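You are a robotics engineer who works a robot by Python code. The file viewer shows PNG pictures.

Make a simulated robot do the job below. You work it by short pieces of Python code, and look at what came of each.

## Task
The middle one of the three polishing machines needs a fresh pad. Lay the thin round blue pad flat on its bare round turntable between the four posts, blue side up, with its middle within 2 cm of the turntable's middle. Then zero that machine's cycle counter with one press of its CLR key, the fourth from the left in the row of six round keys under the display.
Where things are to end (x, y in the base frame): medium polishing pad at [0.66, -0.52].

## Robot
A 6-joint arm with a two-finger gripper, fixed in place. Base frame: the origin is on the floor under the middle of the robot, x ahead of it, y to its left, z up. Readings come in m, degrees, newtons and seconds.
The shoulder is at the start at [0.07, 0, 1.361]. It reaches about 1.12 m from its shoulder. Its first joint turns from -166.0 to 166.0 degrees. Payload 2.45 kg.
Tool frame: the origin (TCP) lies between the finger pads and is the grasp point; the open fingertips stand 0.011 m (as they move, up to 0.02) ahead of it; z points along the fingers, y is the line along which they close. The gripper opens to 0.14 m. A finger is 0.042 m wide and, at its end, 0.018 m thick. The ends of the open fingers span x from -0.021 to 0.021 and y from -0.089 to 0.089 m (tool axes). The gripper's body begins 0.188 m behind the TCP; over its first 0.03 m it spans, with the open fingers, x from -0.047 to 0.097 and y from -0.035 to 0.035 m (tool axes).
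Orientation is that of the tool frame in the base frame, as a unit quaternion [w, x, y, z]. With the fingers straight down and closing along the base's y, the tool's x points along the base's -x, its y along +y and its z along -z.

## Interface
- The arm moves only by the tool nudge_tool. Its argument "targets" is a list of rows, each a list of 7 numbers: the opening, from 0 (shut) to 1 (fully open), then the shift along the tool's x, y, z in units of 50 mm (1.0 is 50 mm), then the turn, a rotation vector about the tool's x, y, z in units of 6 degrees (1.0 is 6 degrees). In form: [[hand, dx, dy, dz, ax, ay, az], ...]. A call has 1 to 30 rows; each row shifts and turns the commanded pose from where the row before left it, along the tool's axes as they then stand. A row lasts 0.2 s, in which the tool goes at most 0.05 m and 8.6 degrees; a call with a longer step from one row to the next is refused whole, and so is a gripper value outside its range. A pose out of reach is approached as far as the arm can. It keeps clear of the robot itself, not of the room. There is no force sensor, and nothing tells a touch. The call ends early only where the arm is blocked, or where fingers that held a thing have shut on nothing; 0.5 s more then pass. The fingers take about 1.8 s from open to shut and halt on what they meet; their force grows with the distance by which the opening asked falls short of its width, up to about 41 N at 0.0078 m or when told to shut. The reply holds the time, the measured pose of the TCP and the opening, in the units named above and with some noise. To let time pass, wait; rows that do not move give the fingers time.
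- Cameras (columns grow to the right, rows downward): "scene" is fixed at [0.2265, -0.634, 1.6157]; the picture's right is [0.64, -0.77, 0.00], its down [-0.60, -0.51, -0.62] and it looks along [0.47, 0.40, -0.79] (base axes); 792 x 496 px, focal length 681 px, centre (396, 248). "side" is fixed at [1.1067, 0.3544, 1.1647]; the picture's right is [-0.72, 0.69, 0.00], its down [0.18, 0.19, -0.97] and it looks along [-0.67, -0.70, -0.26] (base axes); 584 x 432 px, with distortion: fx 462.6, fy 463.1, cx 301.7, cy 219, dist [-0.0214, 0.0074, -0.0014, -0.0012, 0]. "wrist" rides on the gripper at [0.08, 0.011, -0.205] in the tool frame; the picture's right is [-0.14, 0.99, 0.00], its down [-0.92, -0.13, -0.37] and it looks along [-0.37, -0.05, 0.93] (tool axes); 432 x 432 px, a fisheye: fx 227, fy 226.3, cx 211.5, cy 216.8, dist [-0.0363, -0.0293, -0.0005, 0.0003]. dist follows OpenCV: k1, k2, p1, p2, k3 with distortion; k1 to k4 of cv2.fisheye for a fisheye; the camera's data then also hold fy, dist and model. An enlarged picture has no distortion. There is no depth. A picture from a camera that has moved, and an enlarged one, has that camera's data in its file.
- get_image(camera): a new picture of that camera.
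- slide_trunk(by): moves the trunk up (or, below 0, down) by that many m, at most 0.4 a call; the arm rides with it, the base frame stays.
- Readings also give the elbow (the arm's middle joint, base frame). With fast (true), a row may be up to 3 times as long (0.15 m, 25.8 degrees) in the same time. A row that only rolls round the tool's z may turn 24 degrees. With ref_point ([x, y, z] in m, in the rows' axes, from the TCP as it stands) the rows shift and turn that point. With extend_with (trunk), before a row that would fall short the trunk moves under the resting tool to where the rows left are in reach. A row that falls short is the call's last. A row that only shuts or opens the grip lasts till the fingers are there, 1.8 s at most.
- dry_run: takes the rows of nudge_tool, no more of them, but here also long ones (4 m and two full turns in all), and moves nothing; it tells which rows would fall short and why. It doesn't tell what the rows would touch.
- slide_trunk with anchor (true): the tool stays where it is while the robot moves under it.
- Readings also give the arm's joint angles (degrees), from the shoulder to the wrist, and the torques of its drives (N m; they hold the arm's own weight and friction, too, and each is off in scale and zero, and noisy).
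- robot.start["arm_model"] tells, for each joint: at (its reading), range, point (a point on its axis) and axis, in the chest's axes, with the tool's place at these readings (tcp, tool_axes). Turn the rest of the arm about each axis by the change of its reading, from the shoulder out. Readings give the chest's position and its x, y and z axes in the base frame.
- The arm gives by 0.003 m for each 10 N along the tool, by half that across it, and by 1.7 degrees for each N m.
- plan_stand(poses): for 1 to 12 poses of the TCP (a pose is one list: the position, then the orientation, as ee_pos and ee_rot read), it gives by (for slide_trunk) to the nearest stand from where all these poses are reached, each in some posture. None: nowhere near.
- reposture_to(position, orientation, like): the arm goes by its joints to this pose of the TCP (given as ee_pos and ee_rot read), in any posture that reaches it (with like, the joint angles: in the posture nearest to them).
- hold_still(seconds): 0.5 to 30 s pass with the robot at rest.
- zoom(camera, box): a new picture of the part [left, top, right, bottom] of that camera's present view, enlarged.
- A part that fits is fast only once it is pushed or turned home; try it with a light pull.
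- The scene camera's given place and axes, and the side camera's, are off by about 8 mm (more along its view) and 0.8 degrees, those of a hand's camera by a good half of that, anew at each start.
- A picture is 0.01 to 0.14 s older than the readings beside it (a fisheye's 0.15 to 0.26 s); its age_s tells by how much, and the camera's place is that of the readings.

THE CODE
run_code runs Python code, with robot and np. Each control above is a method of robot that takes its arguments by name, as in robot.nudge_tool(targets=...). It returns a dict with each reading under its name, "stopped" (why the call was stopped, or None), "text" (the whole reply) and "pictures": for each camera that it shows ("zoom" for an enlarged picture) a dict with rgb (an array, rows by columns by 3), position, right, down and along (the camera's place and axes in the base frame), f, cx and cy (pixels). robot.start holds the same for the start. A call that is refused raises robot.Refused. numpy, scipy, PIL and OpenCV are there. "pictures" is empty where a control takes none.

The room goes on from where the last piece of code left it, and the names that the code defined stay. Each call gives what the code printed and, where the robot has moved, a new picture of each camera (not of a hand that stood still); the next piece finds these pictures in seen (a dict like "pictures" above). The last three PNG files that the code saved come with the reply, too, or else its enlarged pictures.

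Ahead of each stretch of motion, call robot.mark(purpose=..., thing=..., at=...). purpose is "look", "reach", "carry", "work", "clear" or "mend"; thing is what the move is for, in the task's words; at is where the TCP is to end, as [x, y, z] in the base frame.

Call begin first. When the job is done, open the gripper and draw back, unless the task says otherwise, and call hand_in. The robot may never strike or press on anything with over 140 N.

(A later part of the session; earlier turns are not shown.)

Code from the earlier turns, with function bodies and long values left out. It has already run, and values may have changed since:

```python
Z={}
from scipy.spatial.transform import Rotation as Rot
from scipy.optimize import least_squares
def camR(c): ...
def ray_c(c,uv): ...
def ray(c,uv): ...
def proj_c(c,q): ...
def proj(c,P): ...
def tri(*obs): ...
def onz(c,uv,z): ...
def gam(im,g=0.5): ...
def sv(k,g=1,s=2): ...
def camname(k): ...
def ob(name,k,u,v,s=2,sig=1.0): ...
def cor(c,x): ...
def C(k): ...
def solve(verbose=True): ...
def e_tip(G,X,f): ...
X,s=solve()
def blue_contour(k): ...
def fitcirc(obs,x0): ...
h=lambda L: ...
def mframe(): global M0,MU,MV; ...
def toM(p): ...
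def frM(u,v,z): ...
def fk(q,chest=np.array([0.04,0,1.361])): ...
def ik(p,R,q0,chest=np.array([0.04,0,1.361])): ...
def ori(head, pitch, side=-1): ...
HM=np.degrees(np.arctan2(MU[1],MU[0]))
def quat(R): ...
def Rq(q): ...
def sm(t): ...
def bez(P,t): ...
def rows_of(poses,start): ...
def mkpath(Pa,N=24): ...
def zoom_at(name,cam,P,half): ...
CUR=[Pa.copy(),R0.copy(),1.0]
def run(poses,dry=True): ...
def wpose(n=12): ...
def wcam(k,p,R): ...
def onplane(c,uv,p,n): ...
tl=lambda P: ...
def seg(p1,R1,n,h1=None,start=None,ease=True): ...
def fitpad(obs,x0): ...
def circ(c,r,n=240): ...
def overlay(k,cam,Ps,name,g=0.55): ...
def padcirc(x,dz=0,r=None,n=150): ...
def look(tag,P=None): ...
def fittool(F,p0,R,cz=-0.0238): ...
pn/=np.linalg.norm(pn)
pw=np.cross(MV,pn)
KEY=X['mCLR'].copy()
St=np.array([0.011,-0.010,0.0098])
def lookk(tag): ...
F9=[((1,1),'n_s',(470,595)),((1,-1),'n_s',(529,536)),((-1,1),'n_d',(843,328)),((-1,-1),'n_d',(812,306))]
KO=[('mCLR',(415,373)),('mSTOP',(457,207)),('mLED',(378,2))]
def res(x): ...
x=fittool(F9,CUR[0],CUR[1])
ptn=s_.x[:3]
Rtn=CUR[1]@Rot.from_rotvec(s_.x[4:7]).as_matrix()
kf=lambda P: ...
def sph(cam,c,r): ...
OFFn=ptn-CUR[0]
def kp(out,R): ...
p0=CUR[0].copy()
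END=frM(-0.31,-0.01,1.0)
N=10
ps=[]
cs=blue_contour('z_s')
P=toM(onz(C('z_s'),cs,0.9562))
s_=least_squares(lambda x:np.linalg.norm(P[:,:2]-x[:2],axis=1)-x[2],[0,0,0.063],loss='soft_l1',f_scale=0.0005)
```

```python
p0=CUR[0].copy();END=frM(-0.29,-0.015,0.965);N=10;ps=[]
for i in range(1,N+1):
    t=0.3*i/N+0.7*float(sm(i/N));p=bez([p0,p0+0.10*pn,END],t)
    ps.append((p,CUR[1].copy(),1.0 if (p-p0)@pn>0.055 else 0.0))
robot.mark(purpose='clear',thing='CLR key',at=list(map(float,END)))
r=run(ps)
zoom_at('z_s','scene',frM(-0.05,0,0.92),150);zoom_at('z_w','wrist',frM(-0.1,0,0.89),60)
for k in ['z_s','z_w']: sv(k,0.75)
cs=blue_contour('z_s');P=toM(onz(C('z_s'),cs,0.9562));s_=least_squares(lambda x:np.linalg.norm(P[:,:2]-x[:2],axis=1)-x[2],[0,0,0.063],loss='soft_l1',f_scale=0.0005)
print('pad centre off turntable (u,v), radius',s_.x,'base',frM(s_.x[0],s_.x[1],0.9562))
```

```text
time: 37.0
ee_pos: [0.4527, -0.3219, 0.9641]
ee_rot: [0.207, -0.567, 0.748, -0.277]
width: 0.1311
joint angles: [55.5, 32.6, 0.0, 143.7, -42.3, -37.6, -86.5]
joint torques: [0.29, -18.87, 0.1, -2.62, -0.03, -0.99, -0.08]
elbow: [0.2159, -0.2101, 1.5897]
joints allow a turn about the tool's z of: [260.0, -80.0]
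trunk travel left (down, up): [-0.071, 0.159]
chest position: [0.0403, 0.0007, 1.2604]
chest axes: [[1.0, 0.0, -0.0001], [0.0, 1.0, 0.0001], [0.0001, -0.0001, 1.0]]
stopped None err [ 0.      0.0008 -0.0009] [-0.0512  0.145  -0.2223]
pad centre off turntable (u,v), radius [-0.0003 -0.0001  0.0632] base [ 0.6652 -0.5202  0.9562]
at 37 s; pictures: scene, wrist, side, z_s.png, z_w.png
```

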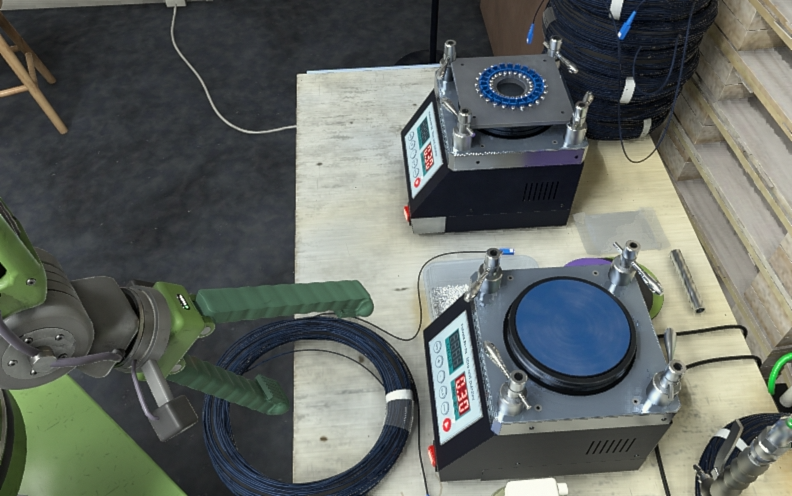

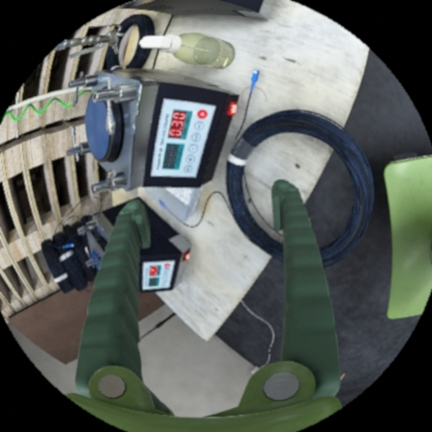

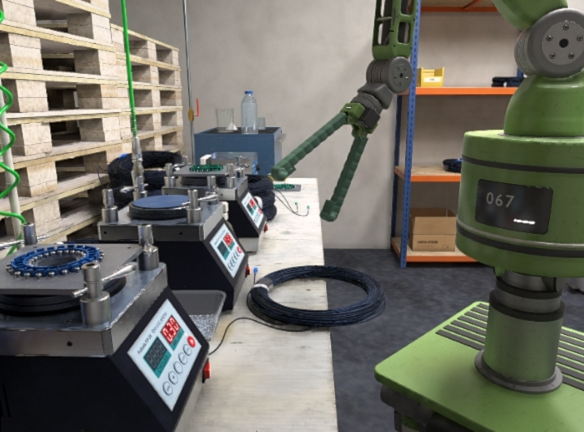

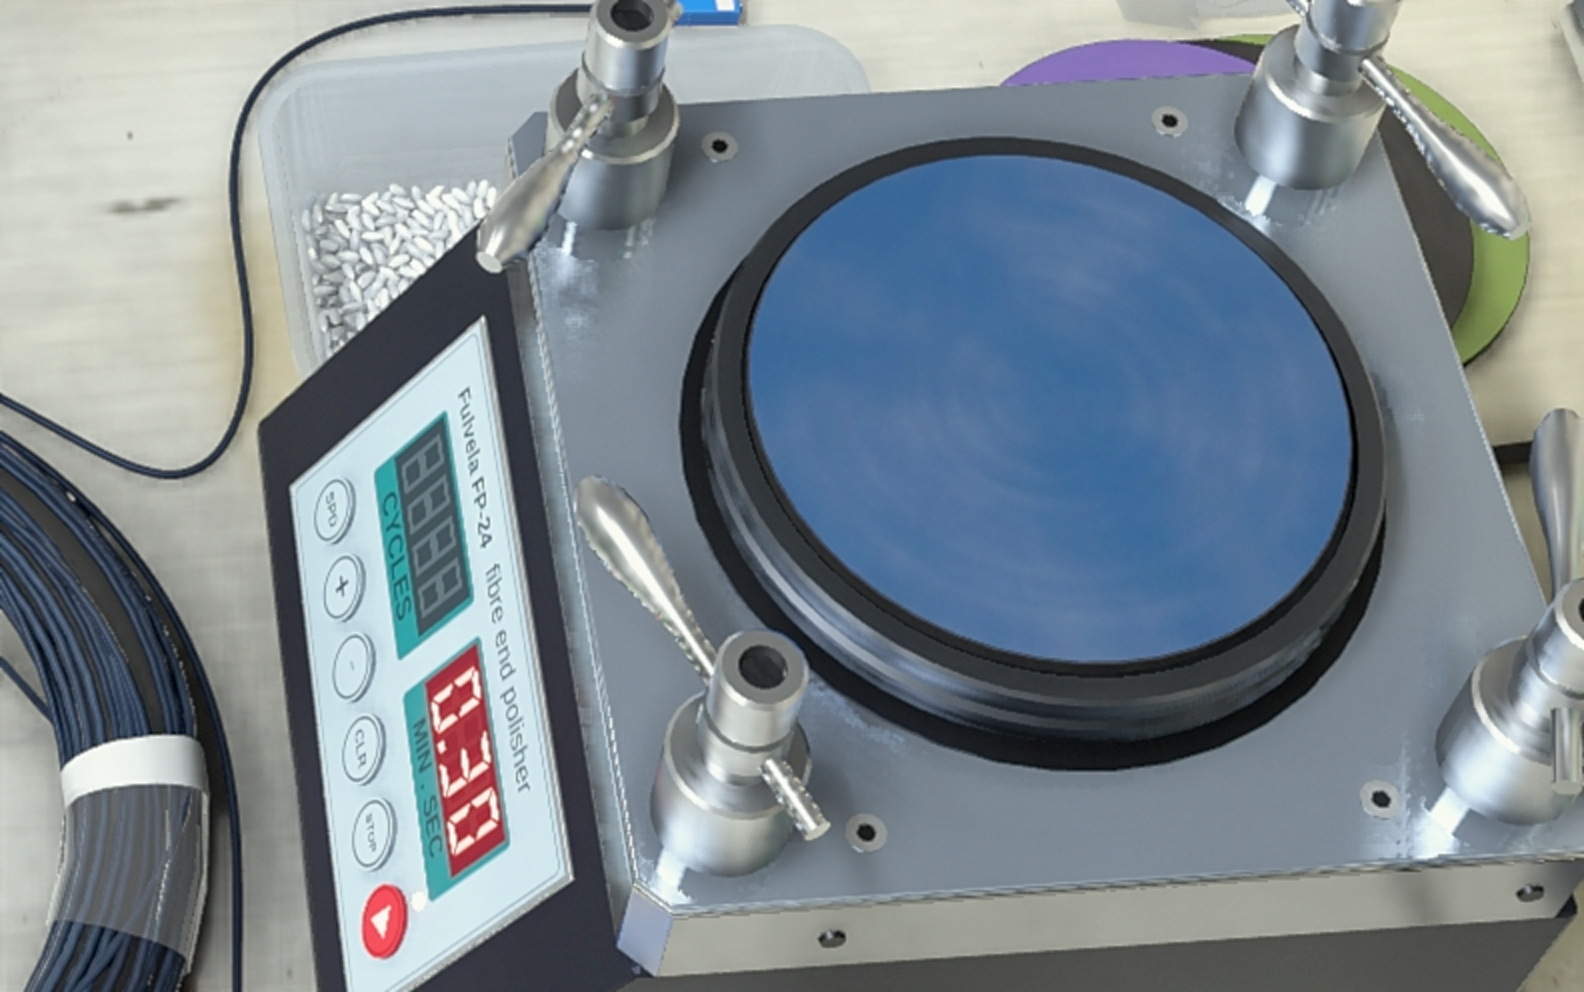

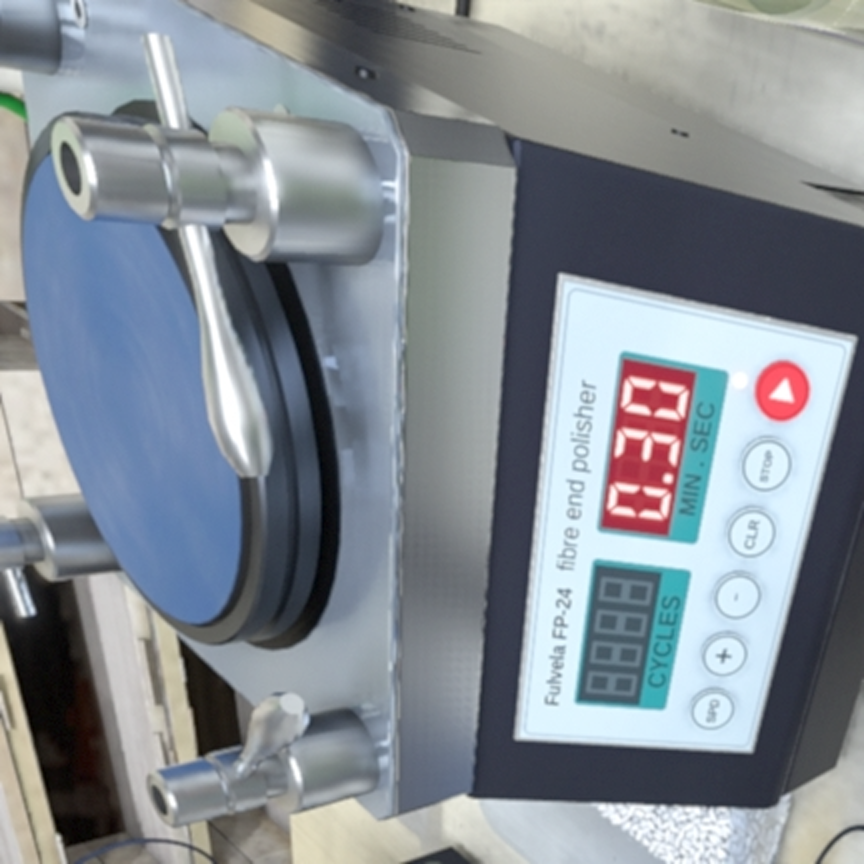

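Request:
hand_in()

```text
Handed in.
```

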